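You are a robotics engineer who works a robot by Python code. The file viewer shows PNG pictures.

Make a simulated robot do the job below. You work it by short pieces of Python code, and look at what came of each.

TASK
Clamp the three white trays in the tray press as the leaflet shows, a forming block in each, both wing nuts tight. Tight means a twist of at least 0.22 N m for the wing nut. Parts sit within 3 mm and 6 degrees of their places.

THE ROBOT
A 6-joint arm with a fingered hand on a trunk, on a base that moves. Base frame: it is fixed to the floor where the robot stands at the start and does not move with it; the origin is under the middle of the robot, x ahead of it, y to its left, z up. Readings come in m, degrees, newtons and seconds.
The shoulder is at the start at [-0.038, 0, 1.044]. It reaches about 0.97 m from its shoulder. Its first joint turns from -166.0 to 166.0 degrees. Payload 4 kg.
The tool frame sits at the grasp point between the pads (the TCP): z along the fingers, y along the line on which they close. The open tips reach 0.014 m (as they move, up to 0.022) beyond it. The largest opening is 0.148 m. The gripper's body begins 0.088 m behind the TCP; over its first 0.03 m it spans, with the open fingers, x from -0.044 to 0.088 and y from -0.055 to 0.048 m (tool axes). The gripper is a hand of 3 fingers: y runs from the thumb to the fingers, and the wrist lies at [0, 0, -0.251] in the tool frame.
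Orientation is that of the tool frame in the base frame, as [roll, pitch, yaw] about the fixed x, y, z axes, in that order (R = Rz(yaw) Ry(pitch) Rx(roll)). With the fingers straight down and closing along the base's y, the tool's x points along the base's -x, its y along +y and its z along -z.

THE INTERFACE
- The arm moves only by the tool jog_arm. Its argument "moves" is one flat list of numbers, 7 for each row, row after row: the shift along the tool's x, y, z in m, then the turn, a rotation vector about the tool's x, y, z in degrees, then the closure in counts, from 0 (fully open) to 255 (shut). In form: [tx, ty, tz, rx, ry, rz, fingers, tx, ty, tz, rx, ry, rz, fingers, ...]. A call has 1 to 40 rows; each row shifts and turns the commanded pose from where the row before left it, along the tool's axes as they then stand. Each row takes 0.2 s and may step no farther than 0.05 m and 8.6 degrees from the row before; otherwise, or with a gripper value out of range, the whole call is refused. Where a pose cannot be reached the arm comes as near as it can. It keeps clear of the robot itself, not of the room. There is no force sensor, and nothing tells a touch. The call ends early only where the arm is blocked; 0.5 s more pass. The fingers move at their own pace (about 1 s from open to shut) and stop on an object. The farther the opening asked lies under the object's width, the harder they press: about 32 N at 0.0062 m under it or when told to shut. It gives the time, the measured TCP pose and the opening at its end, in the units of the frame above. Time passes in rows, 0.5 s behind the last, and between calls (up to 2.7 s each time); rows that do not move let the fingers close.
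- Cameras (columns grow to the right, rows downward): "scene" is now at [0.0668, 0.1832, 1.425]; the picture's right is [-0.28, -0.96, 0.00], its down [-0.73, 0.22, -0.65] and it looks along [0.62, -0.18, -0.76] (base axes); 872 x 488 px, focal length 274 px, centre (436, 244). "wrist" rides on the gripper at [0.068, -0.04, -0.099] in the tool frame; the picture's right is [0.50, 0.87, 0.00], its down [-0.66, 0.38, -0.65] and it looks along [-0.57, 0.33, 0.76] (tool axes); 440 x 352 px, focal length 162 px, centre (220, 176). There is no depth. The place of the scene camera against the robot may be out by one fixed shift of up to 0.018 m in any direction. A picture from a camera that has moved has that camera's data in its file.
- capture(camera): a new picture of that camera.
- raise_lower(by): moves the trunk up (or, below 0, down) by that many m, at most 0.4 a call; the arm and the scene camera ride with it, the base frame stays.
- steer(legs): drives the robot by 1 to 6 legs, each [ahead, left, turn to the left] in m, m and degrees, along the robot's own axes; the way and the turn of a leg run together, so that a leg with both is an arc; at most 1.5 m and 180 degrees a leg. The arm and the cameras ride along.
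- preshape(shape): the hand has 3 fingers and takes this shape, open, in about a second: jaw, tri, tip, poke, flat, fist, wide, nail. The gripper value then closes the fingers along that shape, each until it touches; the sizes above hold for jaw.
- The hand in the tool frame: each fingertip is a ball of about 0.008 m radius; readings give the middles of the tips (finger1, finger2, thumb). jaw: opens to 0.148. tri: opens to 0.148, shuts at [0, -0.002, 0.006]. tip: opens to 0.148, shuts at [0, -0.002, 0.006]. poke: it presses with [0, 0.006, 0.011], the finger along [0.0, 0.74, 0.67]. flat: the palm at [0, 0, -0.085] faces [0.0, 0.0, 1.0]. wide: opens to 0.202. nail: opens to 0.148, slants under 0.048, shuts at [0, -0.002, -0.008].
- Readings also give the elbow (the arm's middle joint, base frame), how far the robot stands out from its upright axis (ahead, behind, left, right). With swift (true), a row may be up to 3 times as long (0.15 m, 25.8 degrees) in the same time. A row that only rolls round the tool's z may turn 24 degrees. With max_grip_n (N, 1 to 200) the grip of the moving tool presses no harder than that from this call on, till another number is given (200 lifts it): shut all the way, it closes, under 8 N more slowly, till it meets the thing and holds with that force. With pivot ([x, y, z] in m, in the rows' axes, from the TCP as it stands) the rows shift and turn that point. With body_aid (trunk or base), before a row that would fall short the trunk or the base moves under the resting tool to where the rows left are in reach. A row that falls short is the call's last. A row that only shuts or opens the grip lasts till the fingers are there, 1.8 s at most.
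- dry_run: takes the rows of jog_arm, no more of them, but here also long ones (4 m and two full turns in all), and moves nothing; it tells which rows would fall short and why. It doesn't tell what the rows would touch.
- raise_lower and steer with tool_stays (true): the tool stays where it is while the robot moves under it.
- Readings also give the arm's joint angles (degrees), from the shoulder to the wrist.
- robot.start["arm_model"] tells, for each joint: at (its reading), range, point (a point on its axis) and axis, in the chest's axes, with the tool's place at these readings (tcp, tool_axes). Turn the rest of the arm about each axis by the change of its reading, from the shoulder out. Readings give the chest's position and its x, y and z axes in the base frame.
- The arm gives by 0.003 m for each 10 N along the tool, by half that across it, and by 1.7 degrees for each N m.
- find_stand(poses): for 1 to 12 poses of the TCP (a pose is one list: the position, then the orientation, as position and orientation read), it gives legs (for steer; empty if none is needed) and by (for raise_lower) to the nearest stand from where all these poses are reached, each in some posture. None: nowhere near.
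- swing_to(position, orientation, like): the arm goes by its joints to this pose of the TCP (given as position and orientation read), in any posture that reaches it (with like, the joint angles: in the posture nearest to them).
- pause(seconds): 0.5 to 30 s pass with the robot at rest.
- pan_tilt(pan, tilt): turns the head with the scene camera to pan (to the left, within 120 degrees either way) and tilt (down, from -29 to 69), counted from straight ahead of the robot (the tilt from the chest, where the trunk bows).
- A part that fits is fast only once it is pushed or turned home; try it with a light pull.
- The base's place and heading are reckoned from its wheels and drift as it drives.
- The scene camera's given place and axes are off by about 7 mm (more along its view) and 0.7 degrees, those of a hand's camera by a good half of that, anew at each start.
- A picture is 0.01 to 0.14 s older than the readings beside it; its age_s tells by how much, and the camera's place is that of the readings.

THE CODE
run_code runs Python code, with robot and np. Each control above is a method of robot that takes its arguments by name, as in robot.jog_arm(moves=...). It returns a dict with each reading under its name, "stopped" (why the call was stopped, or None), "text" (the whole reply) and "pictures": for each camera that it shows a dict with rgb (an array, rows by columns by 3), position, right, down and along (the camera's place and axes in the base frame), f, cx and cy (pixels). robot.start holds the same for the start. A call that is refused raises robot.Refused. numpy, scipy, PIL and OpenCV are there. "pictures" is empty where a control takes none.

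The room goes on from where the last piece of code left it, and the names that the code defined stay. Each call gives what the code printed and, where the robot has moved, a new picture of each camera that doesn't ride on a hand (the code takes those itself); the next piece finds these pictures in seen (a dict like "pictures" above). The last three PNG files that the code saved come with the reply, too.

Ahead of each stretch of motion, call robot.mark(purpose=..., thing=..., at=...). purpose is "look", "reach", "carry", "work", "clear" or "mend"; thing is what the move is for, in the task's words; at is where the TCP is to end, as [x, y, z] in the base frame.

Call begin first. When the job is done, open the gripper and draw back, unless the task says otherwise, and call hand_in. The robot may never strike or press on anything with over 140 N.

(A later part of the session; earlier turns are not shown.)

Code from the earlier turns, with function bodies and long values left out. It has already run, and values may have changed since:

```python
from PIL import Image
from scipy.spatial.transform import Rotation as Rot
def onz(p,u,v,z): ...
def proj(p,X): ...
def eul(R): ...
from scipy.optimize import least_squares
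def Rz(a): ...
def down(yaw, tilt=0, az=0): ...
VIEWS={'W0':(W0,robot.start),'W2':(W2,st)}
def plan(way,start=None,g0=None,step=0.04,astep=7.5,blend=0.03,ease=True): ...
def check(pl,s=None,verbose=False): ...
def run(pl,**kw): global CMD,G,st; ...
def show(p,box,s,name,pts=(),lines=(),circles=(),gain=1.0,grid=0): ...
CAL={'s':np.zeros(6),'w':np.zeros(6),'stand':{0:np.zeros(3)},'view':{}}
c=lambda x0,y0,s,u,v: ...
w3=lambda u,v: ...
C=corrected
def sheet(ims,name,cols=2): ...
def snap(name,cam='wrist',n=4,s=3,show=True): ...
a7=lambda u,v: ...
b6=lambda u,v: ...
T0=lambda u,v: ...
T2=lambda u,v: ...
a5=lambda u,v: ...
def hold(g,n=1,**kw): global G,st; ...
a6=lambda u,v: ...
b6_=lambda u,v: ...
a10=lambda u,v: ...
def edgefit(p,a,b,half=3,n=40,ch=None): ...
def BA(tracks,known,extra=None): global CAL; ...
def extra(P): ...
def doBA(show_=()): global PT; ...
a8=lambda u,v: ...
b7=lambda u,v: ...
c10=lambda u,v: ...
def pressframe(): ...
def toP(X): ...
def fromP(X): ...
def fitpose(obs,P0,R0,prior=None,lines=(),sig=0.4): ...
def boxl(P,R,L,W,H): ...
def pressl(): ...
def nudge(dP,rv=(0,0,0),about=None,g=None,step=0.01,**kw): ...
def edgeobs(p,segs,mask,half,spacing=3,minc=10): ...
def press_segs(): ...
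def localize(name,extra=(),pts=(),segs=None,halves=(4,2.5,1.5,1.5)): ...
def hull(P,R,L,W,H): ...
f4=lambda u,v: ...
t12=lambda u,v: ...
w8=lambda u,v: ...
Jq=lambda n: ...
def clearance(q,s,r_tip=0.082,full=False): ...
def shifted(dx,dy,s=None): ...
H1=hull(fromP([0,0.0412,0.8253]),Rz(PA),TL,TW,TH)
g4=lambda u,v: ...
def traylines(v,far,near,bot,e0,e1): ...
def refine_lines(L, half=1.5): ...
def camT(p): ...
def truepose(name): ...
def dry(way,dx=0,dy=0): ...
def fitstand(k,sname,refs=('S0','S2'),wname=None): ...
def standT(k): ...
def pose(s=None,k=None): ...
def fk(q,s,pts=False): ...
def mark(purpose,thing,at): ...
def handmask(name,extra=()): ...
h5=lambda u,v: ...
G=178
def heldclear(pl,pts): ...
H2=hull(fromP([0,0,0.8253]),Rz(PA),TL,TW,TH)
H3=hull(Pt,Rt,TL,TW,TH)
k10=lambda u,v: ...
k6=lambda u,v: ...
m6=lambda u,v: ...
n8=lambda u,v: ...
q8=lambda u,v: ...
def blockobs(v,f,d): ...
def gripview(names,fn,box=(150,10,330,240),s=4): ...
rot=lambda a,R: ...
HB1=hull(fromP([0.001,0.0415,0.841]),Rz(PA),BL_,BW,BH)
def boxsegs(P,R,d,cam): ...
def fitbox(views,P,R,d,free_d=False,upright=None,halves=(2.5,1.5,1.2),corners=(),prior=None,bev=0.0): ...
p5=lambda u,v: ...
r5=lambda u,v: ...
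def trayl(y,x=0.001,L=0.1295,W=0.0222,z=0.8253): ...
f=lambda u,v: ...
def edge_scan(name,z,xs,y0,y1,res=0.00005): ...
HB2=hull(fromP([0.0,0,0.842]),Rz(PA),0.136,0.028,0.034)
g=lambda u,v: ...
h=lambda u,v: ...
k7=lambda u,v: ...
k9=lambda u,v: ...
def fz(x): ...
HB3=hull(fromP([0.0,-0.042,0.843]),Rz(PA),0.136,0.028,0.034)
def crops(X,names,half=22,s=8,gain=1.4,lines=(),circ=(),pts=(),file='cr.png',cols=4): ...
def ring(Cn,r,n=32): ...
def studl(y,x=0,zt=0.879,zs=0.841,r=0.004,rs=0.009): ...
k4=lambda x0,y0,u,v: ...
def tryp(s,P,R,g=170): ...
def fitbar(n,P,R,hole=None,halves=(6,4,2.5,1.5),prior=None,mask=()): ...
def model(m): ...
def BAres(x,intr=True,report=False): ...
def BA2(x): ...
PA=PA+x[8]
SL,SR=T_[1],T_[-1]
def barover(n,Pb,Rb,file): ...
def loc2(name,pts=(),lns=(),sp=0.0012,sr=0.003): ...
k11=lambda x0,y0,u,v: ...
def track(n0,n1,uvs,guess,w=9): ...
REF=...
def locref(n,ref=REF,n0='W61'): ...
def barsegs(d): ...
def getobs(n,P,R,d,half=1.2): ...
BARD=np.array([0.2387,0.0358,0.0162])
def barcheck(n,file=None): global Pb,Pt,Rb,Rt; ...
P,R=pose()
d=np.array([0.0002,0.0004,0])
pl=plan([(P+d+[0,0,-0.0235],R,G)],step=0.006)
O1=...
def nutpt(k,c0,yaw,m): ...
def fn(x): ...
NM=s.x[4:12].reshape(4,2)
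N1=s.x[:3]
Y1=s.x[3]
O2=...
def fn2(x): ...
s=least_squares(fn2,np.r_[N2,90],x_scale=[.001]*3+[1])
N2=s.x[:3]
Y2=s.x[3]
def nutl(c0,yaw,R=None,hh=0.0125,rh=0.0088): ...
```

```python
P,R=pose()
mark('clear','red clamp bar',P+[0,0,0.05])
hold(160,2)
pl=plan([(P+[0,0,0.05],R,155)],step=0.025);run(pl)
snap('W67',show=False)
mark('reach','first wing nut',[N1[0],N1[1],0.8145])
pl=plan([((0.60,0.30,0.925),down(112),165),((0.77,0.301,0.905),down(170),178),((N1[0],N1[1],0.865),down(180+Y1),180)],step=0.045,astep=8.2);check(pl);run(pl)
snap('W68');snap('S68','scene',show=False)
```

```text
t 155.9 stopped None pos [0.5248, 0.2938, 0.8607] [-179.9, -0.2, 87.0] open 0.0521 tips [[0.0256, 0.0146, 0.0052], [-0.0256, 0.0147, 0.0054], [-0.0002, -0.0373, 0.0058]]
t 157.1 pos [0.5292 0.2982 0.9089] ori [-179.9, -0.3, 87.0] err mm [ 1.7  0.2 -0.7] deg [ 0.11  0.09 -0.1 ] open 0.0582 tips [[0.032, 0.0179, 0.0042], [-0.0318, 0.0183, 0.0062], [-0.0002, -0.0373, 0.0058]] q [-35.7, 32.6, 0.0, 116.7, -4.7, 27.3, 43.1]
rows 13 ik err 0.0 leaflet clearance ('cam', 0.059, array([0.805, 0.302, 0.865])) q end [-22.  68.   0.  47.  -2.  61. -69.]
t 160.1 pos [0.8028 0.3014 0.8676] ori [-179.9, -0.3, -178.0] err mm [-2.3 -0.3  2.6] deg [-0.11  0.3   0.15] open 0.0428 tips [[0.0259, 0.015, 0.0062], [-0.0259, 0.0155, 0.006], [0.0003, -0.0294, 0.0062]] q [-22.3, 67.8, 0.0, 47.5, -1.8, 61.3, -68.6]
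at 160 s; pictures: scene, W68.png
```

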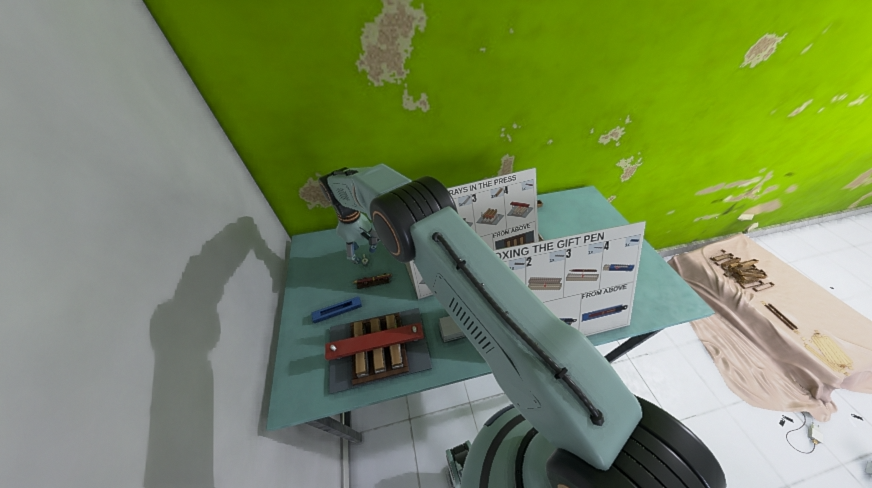

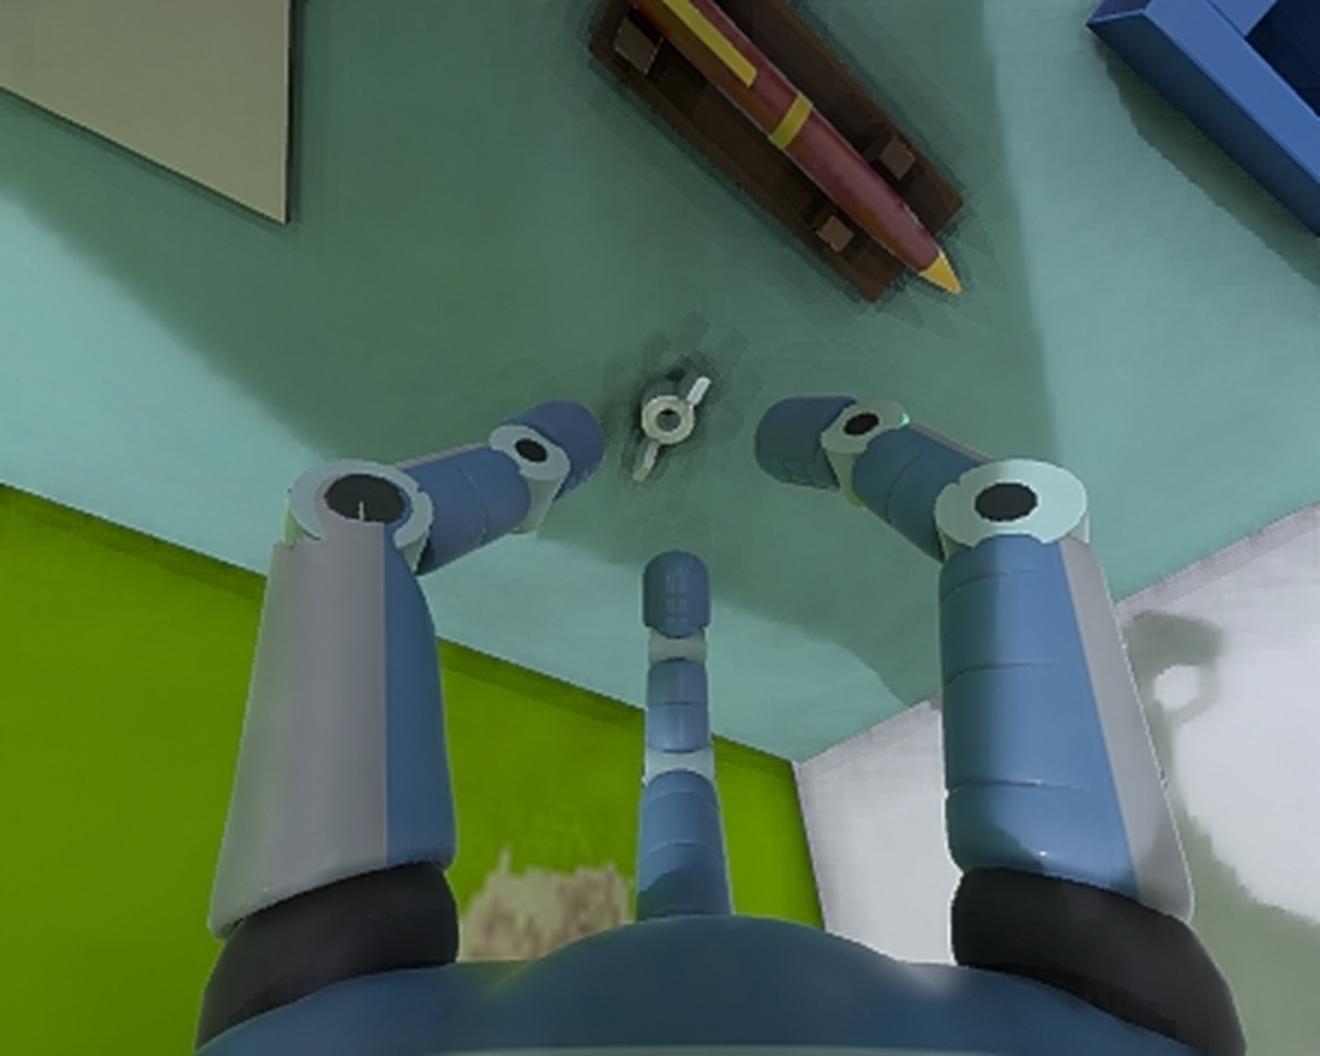

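```python
p=C('W68');print(onz(p,*g(667,419),0.8103),onz(p,*g(706,379),0.819),onz(p,*g(637,479),0.819),truepose('W68')[0],pose()[0])
a=show(p,(200,118,245,163),16,None,lines=nutl(N1,Y1),gain=1.5)
locref('W67')
Pt,Rt=truepose('W67')
Pb,Rb=fitbar('W67',fromP([0,0,0.858]),Rz(90+PA),halves=(4,3,2,1.5),prior=lambda P,R:[toP(P)[1]/0.0003]) if False else (fromP([0,0,0.8582]),Rz(90+PA))
b=show(C('W67'),(130,0,370,240),3,None,lines=boxl(Pb,Rb,*BARD)+[ring(SR,0.003),ring(SL,0.003)]+press_segs(),gain=1.4)
sheet([a,b],'w68_a.png')
```

```text
[0.8072 0.3023 0.8103] [0.7857 0.3028 0.819 ] [0.8289 0.3033 0.819 ] [0.8044 0.3026 0.8663] [0.8028 0.3014 0.8676]
W67 [-2.6 -1.6 -0.1] [ 0.28 -0.11  0.09] res px [ 0.4 -1.2  0.1 -0.2 -0.1  0.1 -0.1  0.3 -0.2  0.2 -0.   0.1  0.4  0.1
 -0.3  0.4] sd [0.53 0.48 0.31]
W67 [-2.6 -1.6 -0.1] [ 0.28 -0.11  0.09] res px [ 0.4 -1.2  0.1 -0.2 -0.1  0.1 -0.1  0.3 -0.2  0.2 -0.   0.1  0.4  0.1
 -0.3  0.4] sd [0.53 0.48 0.31]
at 160 s; pictures: w68_a.png
```

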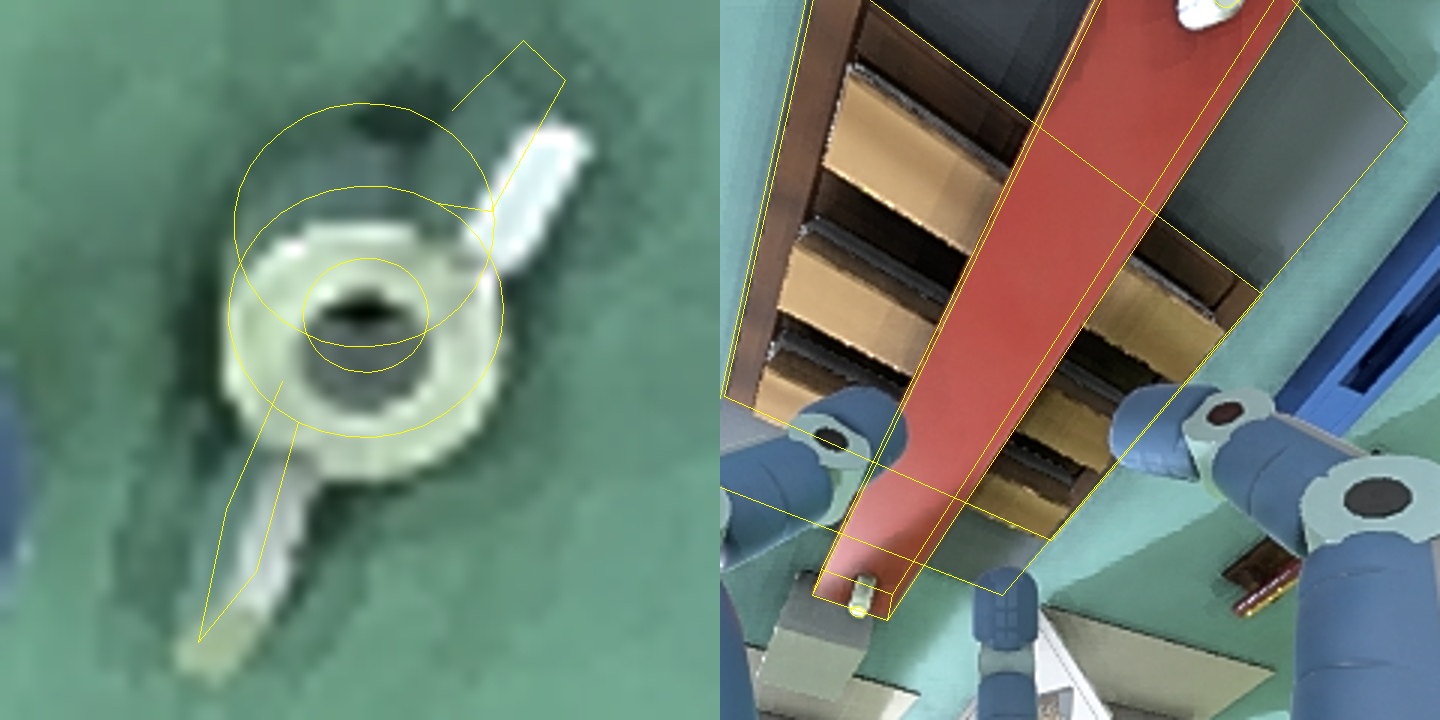

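```python
P,R=pose();Pg=P+[0.0025,-0.0004,-0.0516];Rg=down(181.0)
pl=plan([(Pg+[0,0,0.022],Rg,185),(Pg,Rg,190)],step=0.018,blend=0.006);check(pl);run(pl)
snap('W69',show=False)
p=C('W69');Pt,Rt=truepose('W69');print(Pt)
show(p,(180,125,270,215),10,'w69_a.png',lines=nutl([0.807,0.3022,0.8103],1.0),gain=1.5,grid=10)
```

```text
rows 5 ik err 0.0 leaflet clearance ('cam', 0.059, array([0.803, 0.301, 0.86 ])) q end [-22.  74.   0.  44.  -2.  59. -68.]
t 161.4 pos [0.808  0.3027 0.8156] ori [-179.7, 0.3, -178.7] err mm [ 2.7  1.7 -0.4] deg [-0.29 -0.31  0.28] open 0.0378 tips [[0.0225, 0.0132, 0.0062], [-0.0226, 0.0147, 0.0057], [-0.0007, -0.0272, 0.0066]] q [-22.2, 74.0, 0.0, 43.2, -2.2, 58.9, -67.7]
[0.8075 0.3024 0.815 ]
at 161 s; pictures: scene, w69_a.png
```

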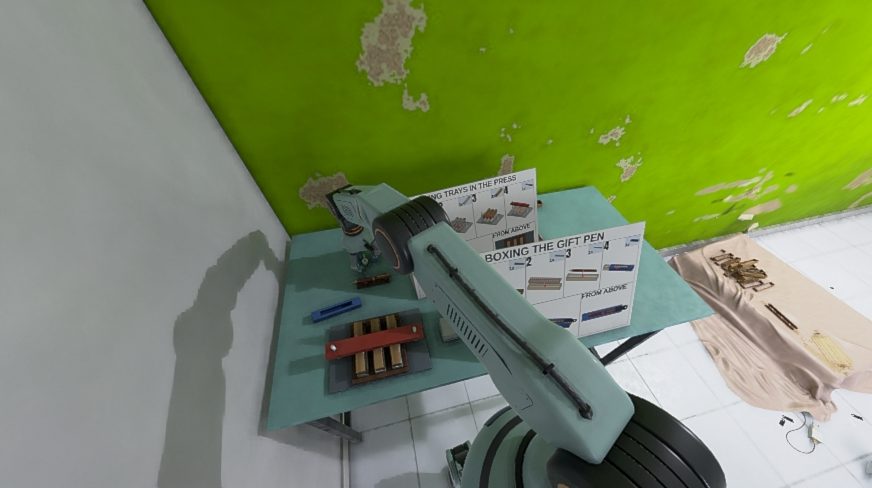

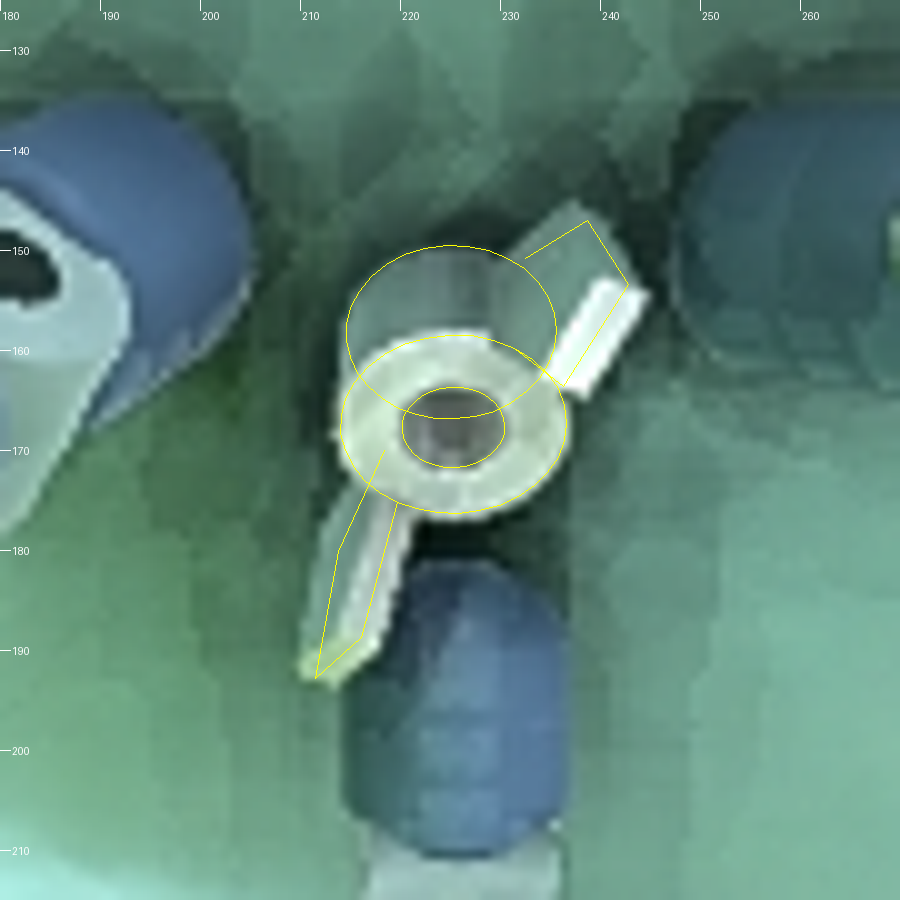

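```python
st=robot.jog_arm(moves=[0,0,0.001,0,0,0,205]+[0,0,0,0,0,0,238]*5,max_grip_n=4);G=238
print(st['position'],st['opening'],st['fingertips'])
snap('W70',show=False)
mark('carry','first wing nut',[SL[0],SL[1],SL[2]+0.016])
P,R=pose()
pl=plan([(P+[0,0,0.008],R,G),(P+[-0.003,0,0.045],R,G)],step=0.015,blend=0.004);run(pl)
snap('W71',show=False)
ims=[show(C(n),(180,125,270,215),9,None,gain=1.5,grid=10) for n in('W70','W71')];sheet(ims,'w71_a.png')
```

```text
[0.8056, 0.2984, 0.814] 0.024 [[0.0137, 0.0076, 0.0048], [-0.014, 0.0081, 0.0034], [-0.0009, -0.0176, 0.0053]]
t 164.6 pos [0.8029 0.3027 0.8579] ori [-179.7, 0.3, -178.7] err mm [-0.8  0.2 -1.1] deg [-0.  0. -0.] open 0.0221 tips [[0.0129, 0.0074, 0.0039], [-0.0131, 0.0082, 0.0042], [-0.0004, -0.0167, 0.0051]] q [-22.5, 68.4, 0.0, 47.9, -2.2, 59.9, -67.5]
at 165 s; pictures: scene, w71_a.png
```

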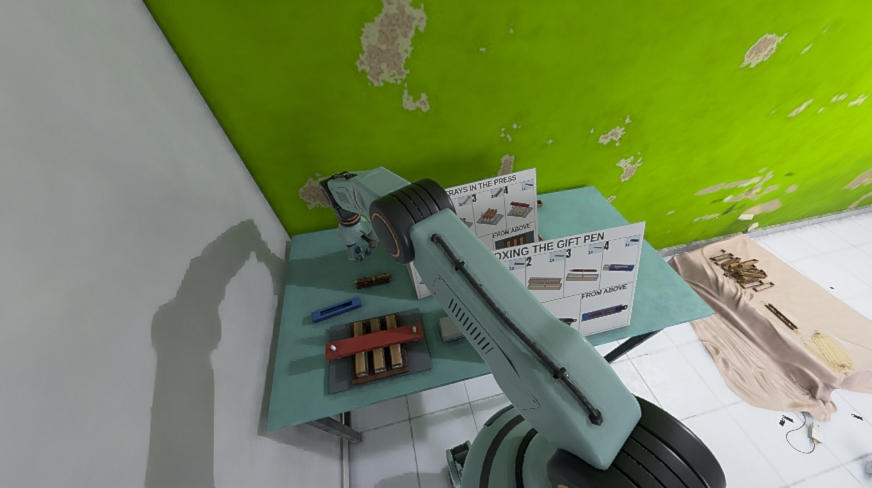

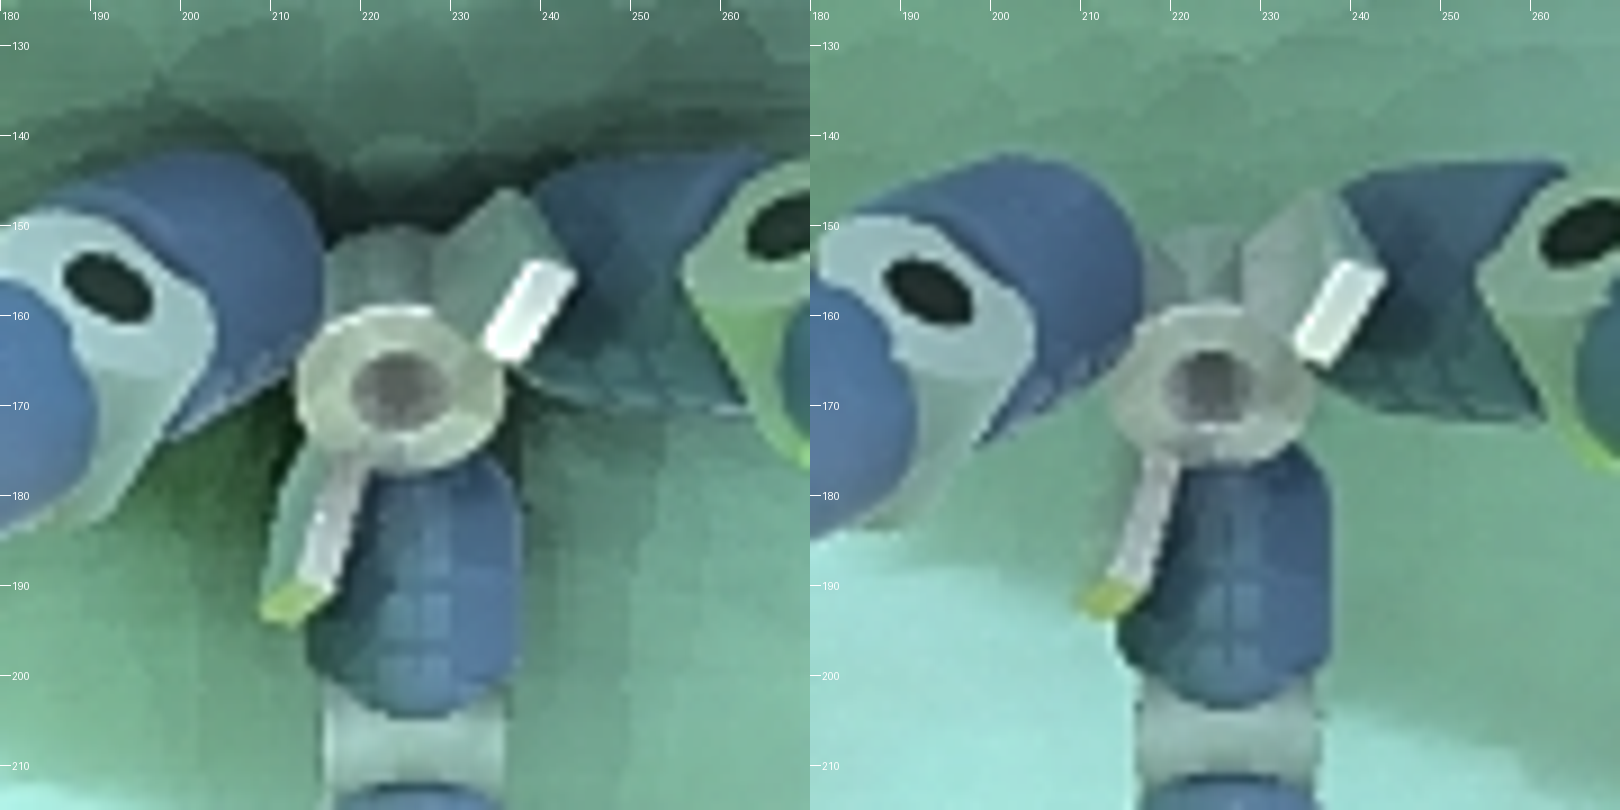

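```python
Ph=SL+[0.001,0,0.0155+0.012]
pl=plan([((0.76,0.315,0.90),down(200),G),((0.56,0.39,0.92),down(268),G),(Ph+[0,0,0.008],down(283),G),(Ph,down(285),G)],step=0.035,astep=8.0,blend=0.015);qs=check(pl);run(pl)
snap('W72')
Pt,Rt=truepose('W72');print(Pt)
show(C('W72'),(180,115,270,205),10,'w72_a.png',lines=[ring(SL,0.003),ring(SL,0.004),ring(SL-[0,0,0.0164],0.0048)],gain=1.5,grid=10)
```

```text
rows 15 ik err 0.0 leaflet clearance ('cam', 0.055, array([0.776, 0.31 , 0.884])) q end [ -46.   40.    0.  104.   -5.   34. -145.]
t 168.1 pos [0.5198 0.4017 0.9016] ori [-180.0, 0.1, -75.4] err mm [ 0.5  0.5 -0.5] deg [ 0.1   0.03 -0.42] open 0.0197 tips [[0.0133, 0.0078, 0.0057], [-0.0131, 0.0082, 0.0042], [-0.0004, -0.0167, 0.0051]] q [-45.7, 39.8, 0.0, 103.6, -4.9, 33.8, -144.6]
[0.5203 0.4056 0.9015]
at 168 s; pictures: scene, W72.png, w72_a.png
```

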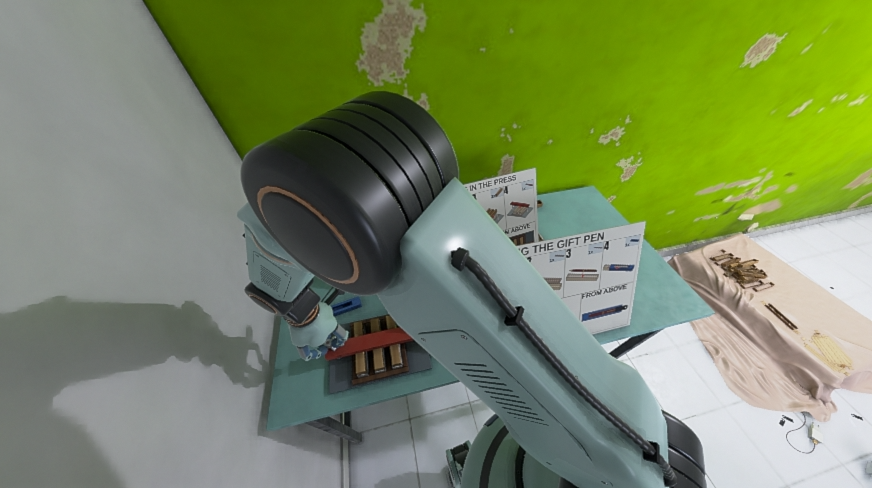

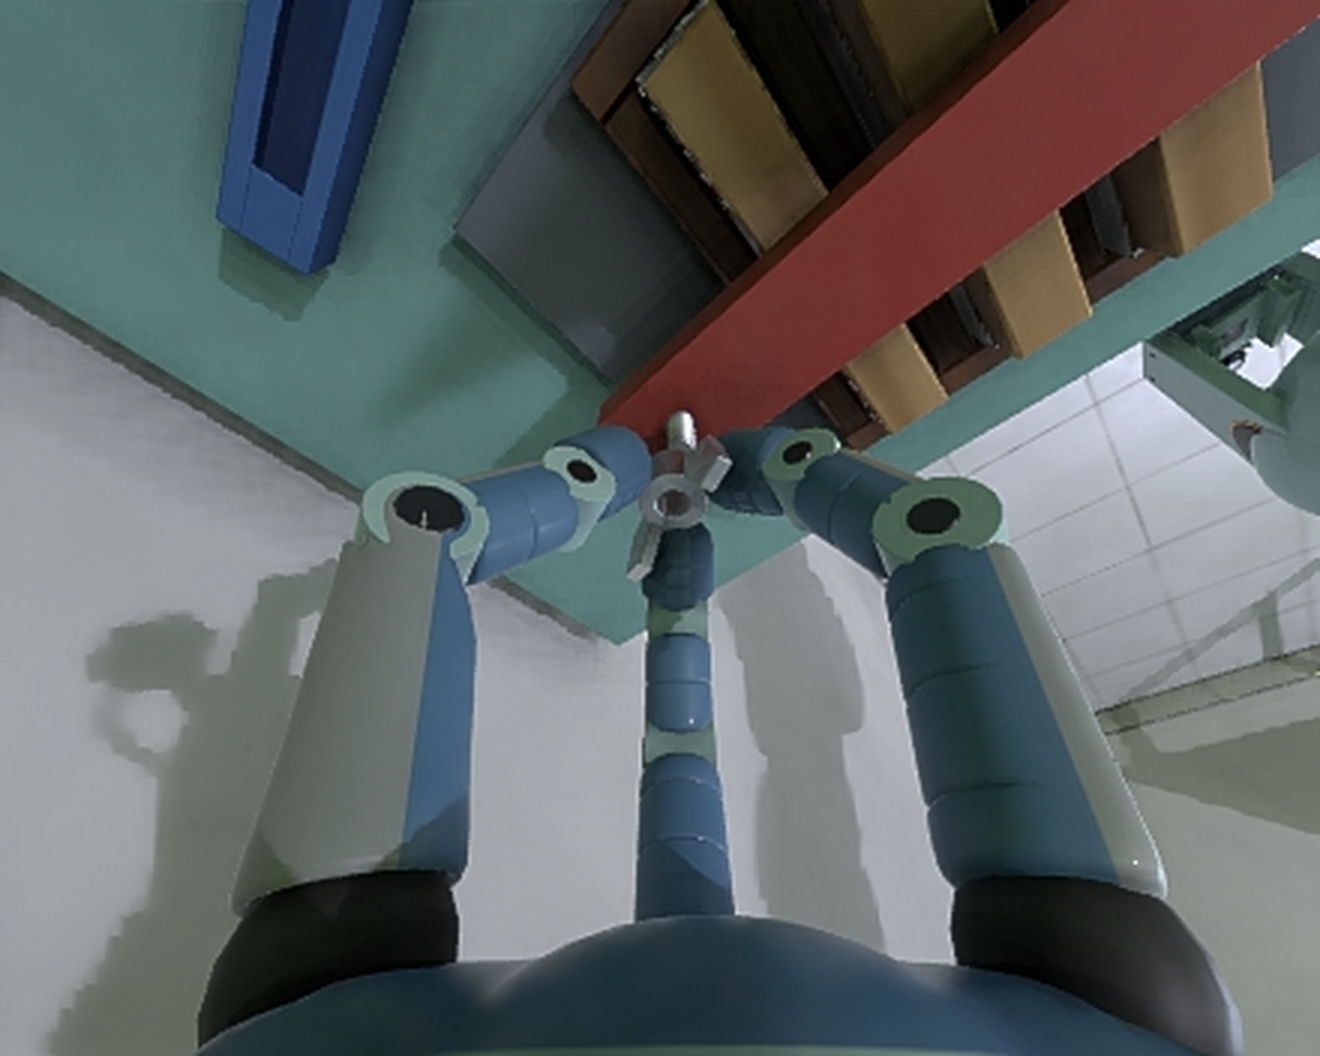

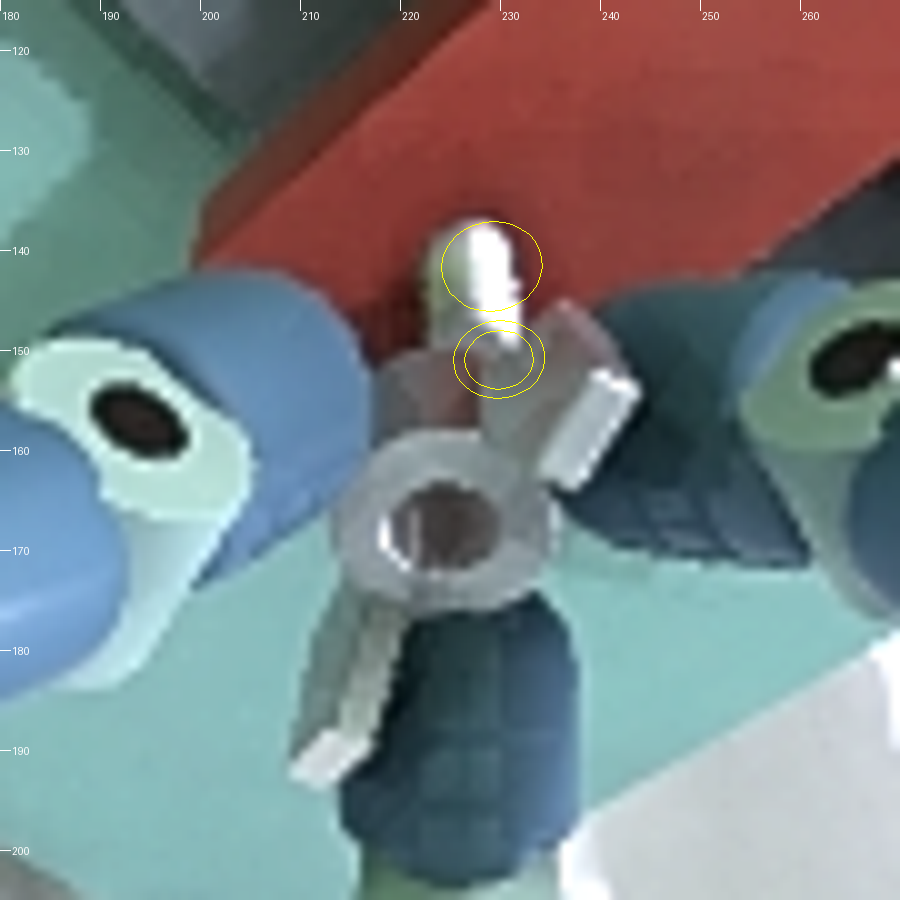

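```python
HBAR=hull(fromP([0,0,0.860]),Rz(90+PA),0.245,0.040,0.02)
def loc3(n,pts,stud=None):
    CAL['view'][n]=np.zeros(6)
    localize(n,[H1,H2,H3,HB1,HB2,HB3,HBAR],pts=pts,halves=(2,1.5,1.2))
    for X,uv in pts:print('  ',(proj(C(n),X)-uv).round(1))
loc3('W72',[(PT['plateBL'],g(457,233)),(PT['frameBL'],g(571,87)),(PT['frameFL'],g(857,453)),(SL-[0,0,0.0164],(226.9,140.8))])
Pt,Rt=truepose('W72');print(Pt,eul(Rt))
def nutfit(n,d,R0,P0,prior):
    """d: picked points of the nut; returns hub-top centre and axes"""
    p=C(n)
    def f(x):
        R=R0@Rot.from_rotvec(x[3:]).as_matrix();P=P0+x[:3];r=[]
        for k,uv in d.items():r+=list((proj(p,P+R@nutpt(k,[0,0,0],0,NM))-uv)/0.4)
        return np.r_[r,x[3:5]/0.05,prior(P,R)]
    s=least_squares(f,np.zeros(6),x_scale=[.001]*3+[.01]*3);print('res',(s.fun[:2*len(d)]*0.4).round(1));return P0+s.x[:3],R0@Rot.from_rotvec(s.x[3:]).as_matrix()
k10=lambda u,v:c(180,115,10,u,v)
# refine the wing model from the close picture on the table
Pt9,Rt9=truepose('W69');k69=lambda u,v:c(180,125,10,u,v)
d69={'h':k69(452,425),'B+':k69(626,285),'A+':k69(563,386),'A-':k69(362,650),'B-':k69(318,677)}
Pn,Rn=nutfit('W69',d69,Rz(181),np.array([0.807,0.302,0.8103]),lambda P,R:[(P[2]-0.8103)/0.001]);print(Pn,eul(Rn),Rt9.T@(Pn-Pt9))
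d72={'h':k10(444,523),'B+':k10(617,378),'A+':k10(556,481),'A-':k10(355,738),'B-':k10(313,777)}
Pn,Rn=nutfit('W72',d72,Rz(eul(Rt)[2]),Pt+Rt@[0,0,0.0045],lambda P,R:[((Rt.T@(P-Pt))[2]-0.0045)/0.0007]);print(Pn,eul(Rn),Rt.T@(Pn-Pt))
print('bottom - stud',(Pn-Rn[:,2]*0.011-SL)*1000,'tcp-stud',(Pt-SL)*1000)
show(C('W72'),(180,115,270,205),10,'w72_b.png',lines=[ring(SL,0.004),ring(SL-[0,0,0.0164],0.004)]+nutl(Pn,0,Rn,0.011,0.009)+boxl(fromP([0,0,0.8582]),Rz(90+PA),*BARD),gain=1.5,grid=10)
show(C('W72'),(130,0,440,170),5,'w72_c.png',lines=press_segs()+boxl(fromP([0,0,0.8582]),Rz(90+PA),*BARD),gain=1.7)
```

```text
W72 corr mm [-0.8 -1.3  1.5] deg [-0.07  0.09 -0.01] n [ 4  0 17 21  8  0  8 27] med 0.18 sd [0.48 0.46 0.4 ]
   [-0.6 -0.8]
   [ 0.1 -0.3]
   [0.4 0.4]
   [0.4 0.5]
[0.5194 0.4042 0.903 ] [179.8688   0.1325 -75.3351]
res [-0.   0.3  0.  -0.1 -0.1  0.2  0.2 -0.9 -0.1  0.4]
[0.8067 0.3018 0.8109] [   1.179    -0.2377 -178.2922] [ 0.0009 -0.0005  0.0041]
res [ 0.1  0.1  0.1 -0.1 -0.2  0.1  0.2 -0.2 -0.2  0.1]
[0.5206 0.4038 0.8986] [  0.8406  -0.1565 -74.9434] [ 0.0007 -0.0011  0.0045]
bottom - stud [ 2.4085  2.6397 12.9893] tcp-stud [ 1.0186  3.0643 28.4531]
at 168 s; pictures: w72_b.png, w72_c.png
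```

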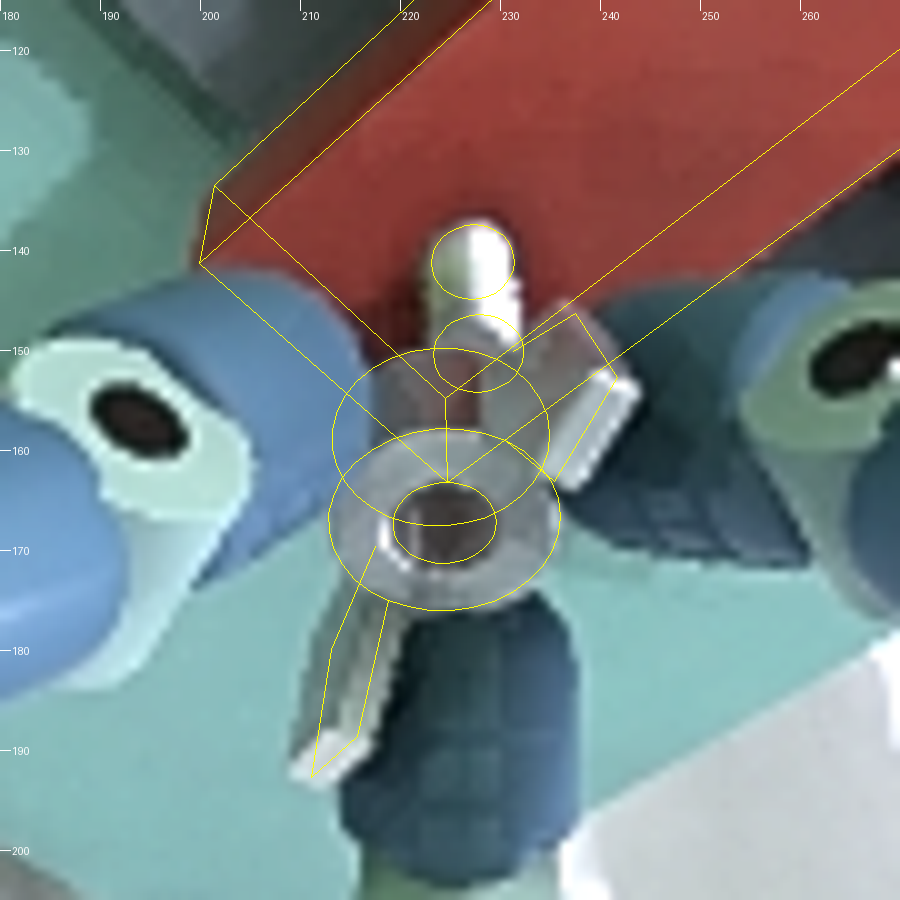

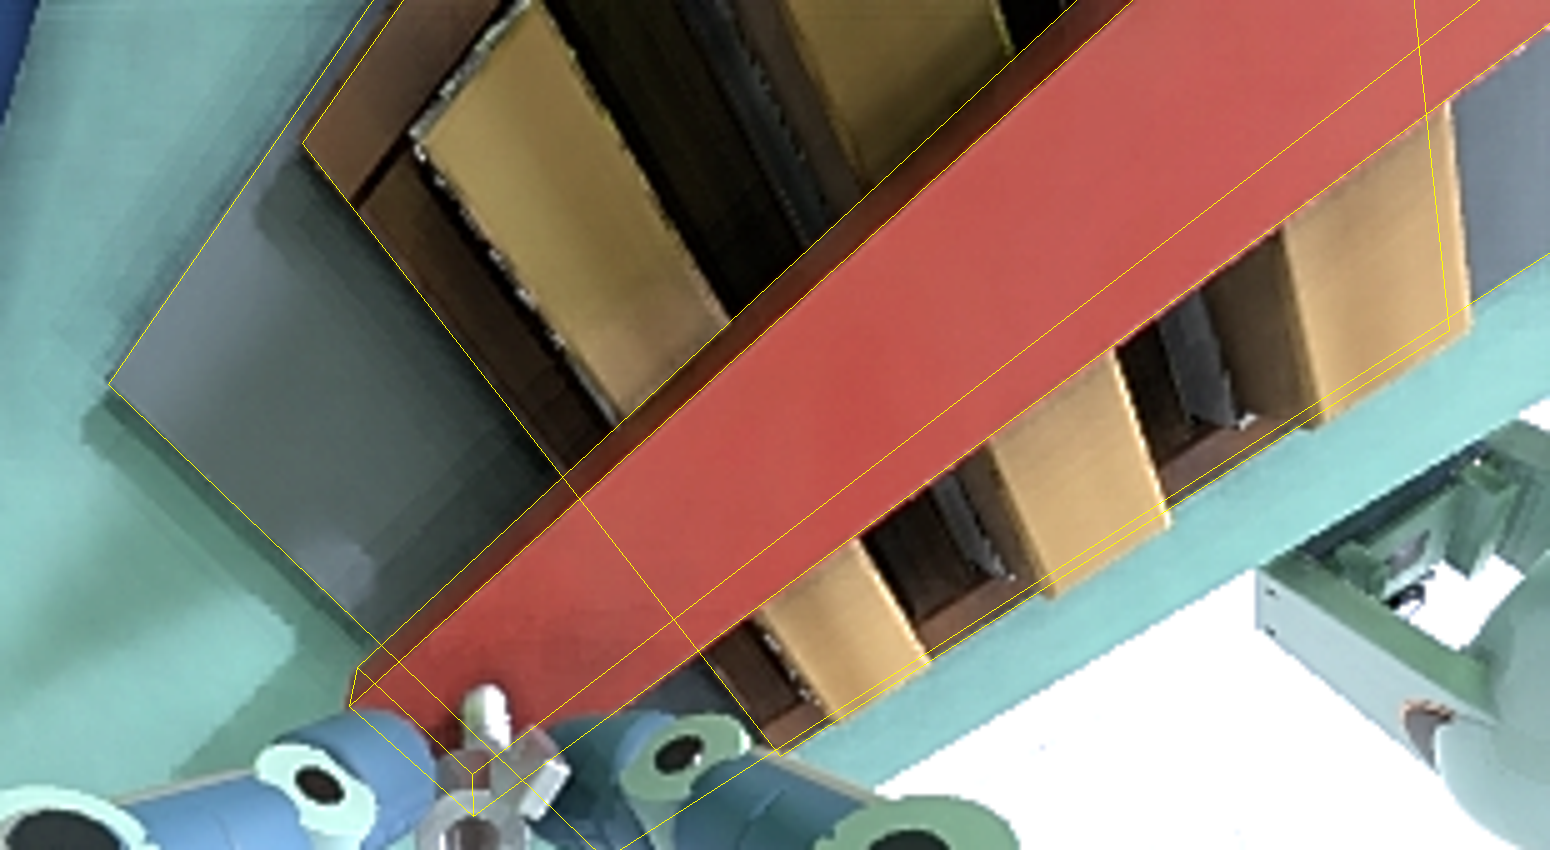

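```python
relN=Rt.T@(Pn-Pt);relNR=Rt.T@Rn
P,R=pose();d=np.array([-0.0022,-0.0026,0])
pl=plan([(P+d+[0,0,-0.006],R,G),(P+d+[0,0,-0.011],R,G)],step=0.004,blend=0.001);run(pl)
REF2=[(uv,onz(C('W72'),*uv,z)) for uv,z in[(g(457,233),0.8088),(g(571,87),0.8174),(g(857,453),0.8174),(g(603,122),0.8174),(g(1088,317),0.842),(g(1020,357),0.842),(g(948,400),0.842),(g(1272,195),0.842),(g(1183,254),0.842),(g(640,82),0.8253)]]
def nutcheck(n,S_,file,ref=None,n0='W72'):
    global Pt,Rt,Pn,Rn
    snap(n,show=False);locref(n,ref or REF2,n0);Pt,Rt=truepose(n);Pn=Pt+Rt@relN;Rn=Rt@relNR
    print('bottom - stud',(Pn-Rn[:,2]*0.011-S_)*1000,'tcp-stud',(Pt-S_)*1000)
    a=show(C(n),(190,125,260,205),11,None,lines=[ring(S_,0.004),ring(S_-[0,0,0.0164],0.004)]+nutl(Pn,0,Rn,0.011,0.009),gain=1.6,grid=10)
    b=show(C(n),(190,125,260,205),11,None,gain=1.6,grid=10);sheet([a,b],file)
nutcheck('W73',SL,'w73_a.png')
```

```text
t 169.3 pos [0.5181 0.3999 0.8921] ori [-179.9, 0.2, -75.3] err mm [0.5 0.8 1.5] deg [ 0.12 -0.07  0.1 ] open 0.0196 tips [[0.0133, 0.0078, 0.0057], [-0.0131, 0.0082, 0.0042], [-0.0004, -0.0167, 0.0051]] q [-45.6, 40.7, 0.0, 104.2, -5.2, 32.3, -144.4]
W73 [-0.4 -0.5  2.2] [ 0.01  0.07 -0.01] res px [ 0.3 -0.1 -0.1  0.   0.  -0.   1.   0.4 -0.2 -0.3  0.2 -0.1 -0.4  0.7
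 -0.1 -0.7 -0.6 -0. ] sd [0.49 0.43 0.3 ]
W73 [-0.4 -0.5  2.2] [ 0.01  0.07 -0.01] res px [ 0.3 -0.1 -0.1  0.   0.  -0.   1.   0.4 -0.2 -0.3  0.2 -0.1 -0.4  0.7
 -0.1 -0.7 -0.6 -0. ] sd [0.49 0.43 0.3 ]
bottom - stud [0.4234 0.3121 2.7385] tcp-stud [-1.0165  0.747  18.1974]
at 169 s; pictures: scene, w73_a.png
```

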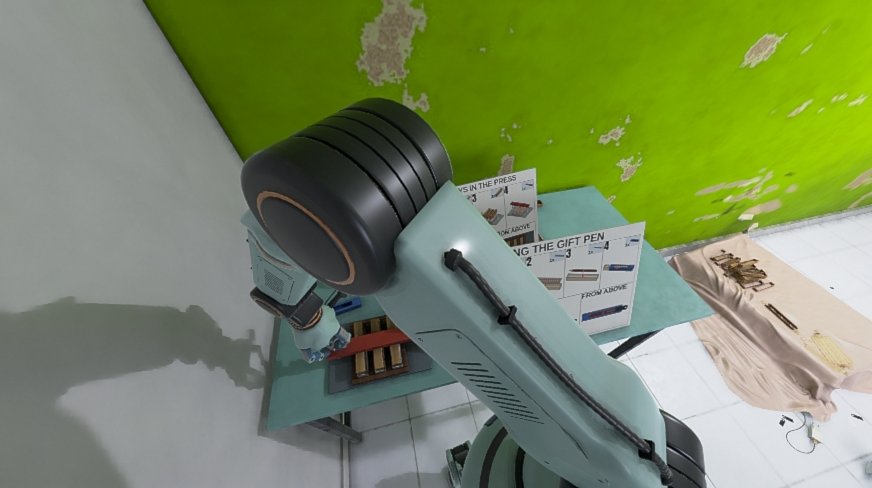

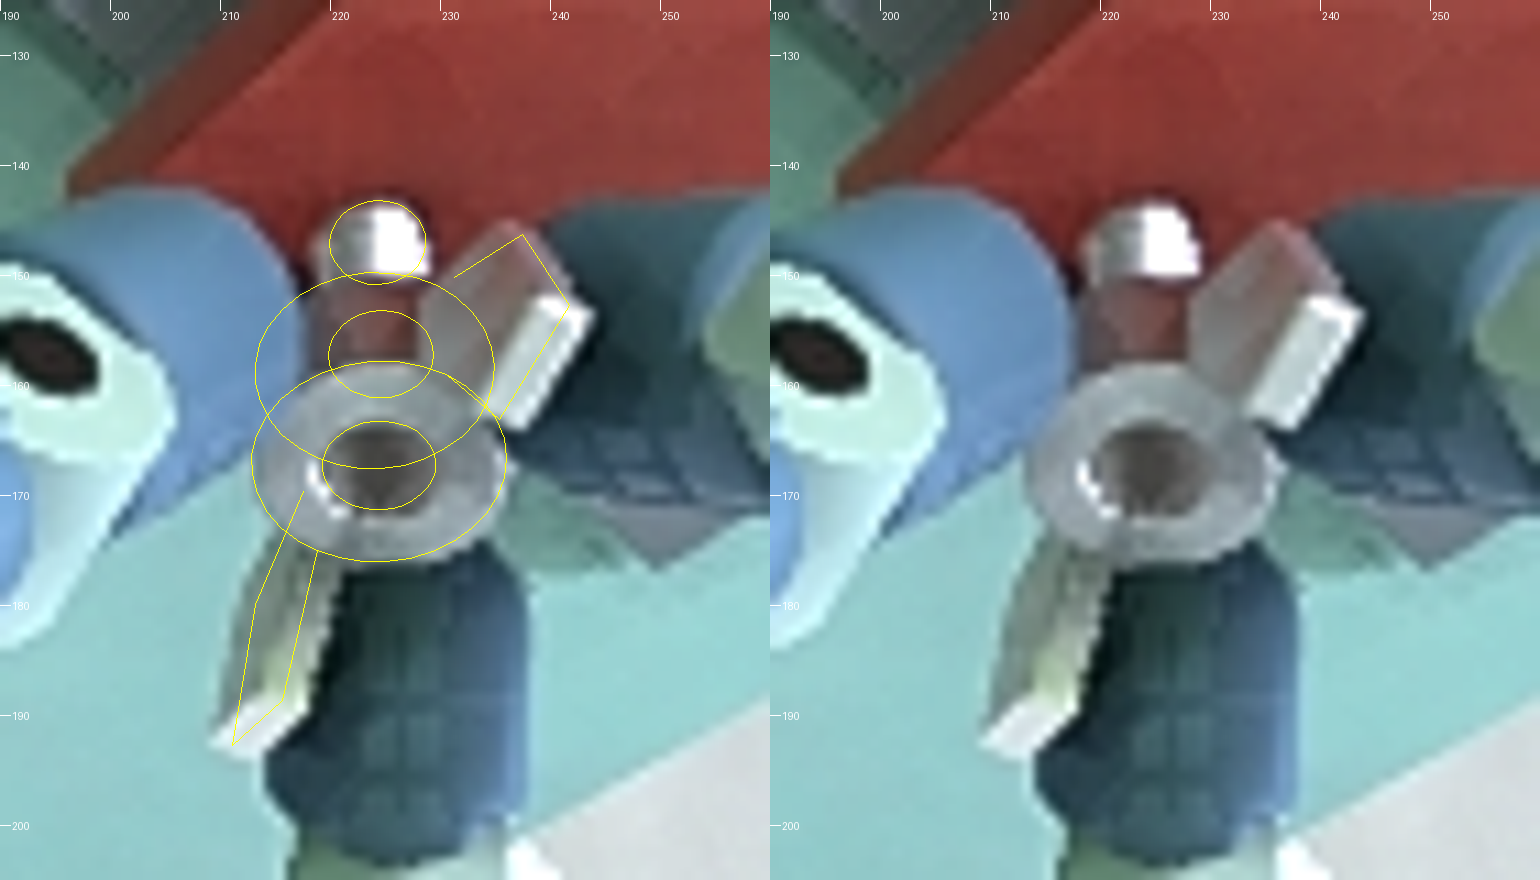

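```python
mark('work','first wing nut',[SL[0],SL[1],SL[2]+0.012])
st=robot.jog_arm(moves=[0,0,0.002,0,0,0,G, 0,0,0.0012,0,0,0,G, 0,0,0.0008,0,0,0,G]);print(st['position'],st['fingertips'])
nutcheck('W74',SL,'w74_a.png')
```

```text
[0.5176, 0.3947, 0.8867] [[0.0128, 0.0082, 0.0048], [-0.0131, 0.0082, 0.0042], [-0.0008, -0.0166, 0.0063]]
Traceback (most recent call last):
  File "code138", line 3, in <module>
    nutcheck('W74',SL,'w74_a.png')
    ~~~~~~~~^^^^^^^^^^^^^^^^^^^^^^
  File "code137", line 7, in nutcheck
    snap(n,show=False);locref(n,ref or REF2,n0);Pt,Rt=truepose(n);Pn=Pt+Rt@relN;Rn=Rt@relNR
                       ~~~~~~^^^^^^^^^^^^^^^^^^
  File "code122", line 12, in locref
    good=[i for i in range(len(ref)) if not handmask(n)[int(q[i][1]),int(q[i][0])] and np.linalg.norm(q[i]-proj(C(n),ref[i][1]))<(5,1.5)[it]]
                                            ~~~~~~~~~~~^^^^^^^^^^^^^^^^^^^^^^^^^^^
IndexError: index 448 is out of bounds for axis 1 with size 440
at 170 s; pictures: scene
```

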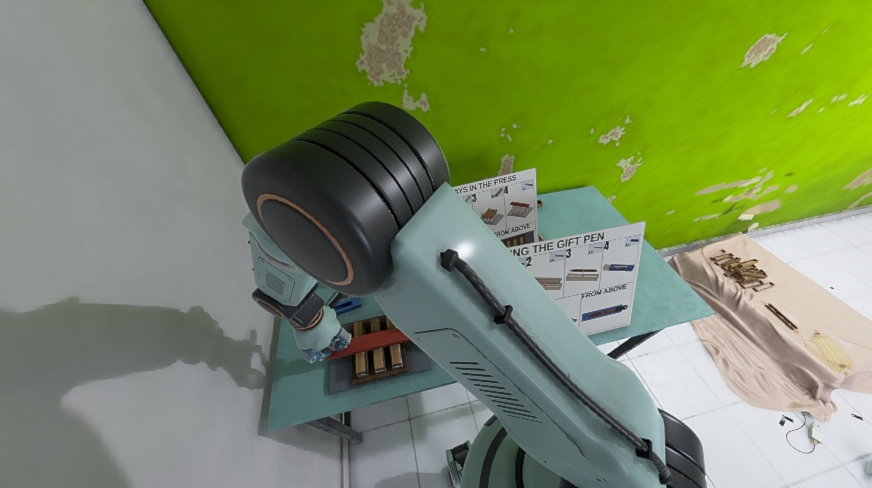

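```python
def locref(n,ref=REF,n0='W61'):
    CAL['view'][n]=np.zeros(6);m=handmask(n)
    for it in range(2):
        q=track(n0,n,[r[0] for r in ref],[proj(C(n),r[1]) for r in ref])
        good=[i for i in range(len(ref)) if 4<q[i][0]<436 and 4<q[i][1]<348 and not m[int(q[i][1]),int(q[i][0])] and np.linalg.norm(q[i]-proj(C(n),ref[i][1]))<(5,1.5)[it]]
        loc2(n,[(ref[i][1],q[i]) for i in good],sp=0.002)
nutcheck('W74',SL,'w74_a.png')
a=VIEWS['W73'][0]['rgb'].astype(float);b=VIEWS['W74'][0]['rgb'].astype(float)
Image.fromarray(np.clip(128+(b-a)*2,0,255).astype(np.uint8)[115:215,175:275]).resize((800,800),Image.BICUBIC).save('d74.png')
```

```text
W74 [-0.1  0.2  3. ] [-0.04  0.12  0.06] res px [ 0.4 -0.1 -0.  -0.4  0.  -0.3 -0.4 -0.2  0.1  0.4  0.5  0.5  0.  -0.3
 -0.4  0.5] sd [0.48 0.44 0.3 ]
W74 [-0.1  0.2  3. ] [-0.04  0.12  0.06] res px [ 0.4 -0.1 -0.  -0.4  0.  -0.3 -0.4 -0.2  0.1  0.4  0.5  0.5  0.  -0.3
 -0.4  0.5] sd [0.48 0.44 0.3 ]
bottom - stud [ 0.907  -0.2529 -2.157 ] tcp-stud [-0.5186  0.174  13.3035]
at 170 s; pictures: w74_a.png, d74.png
```

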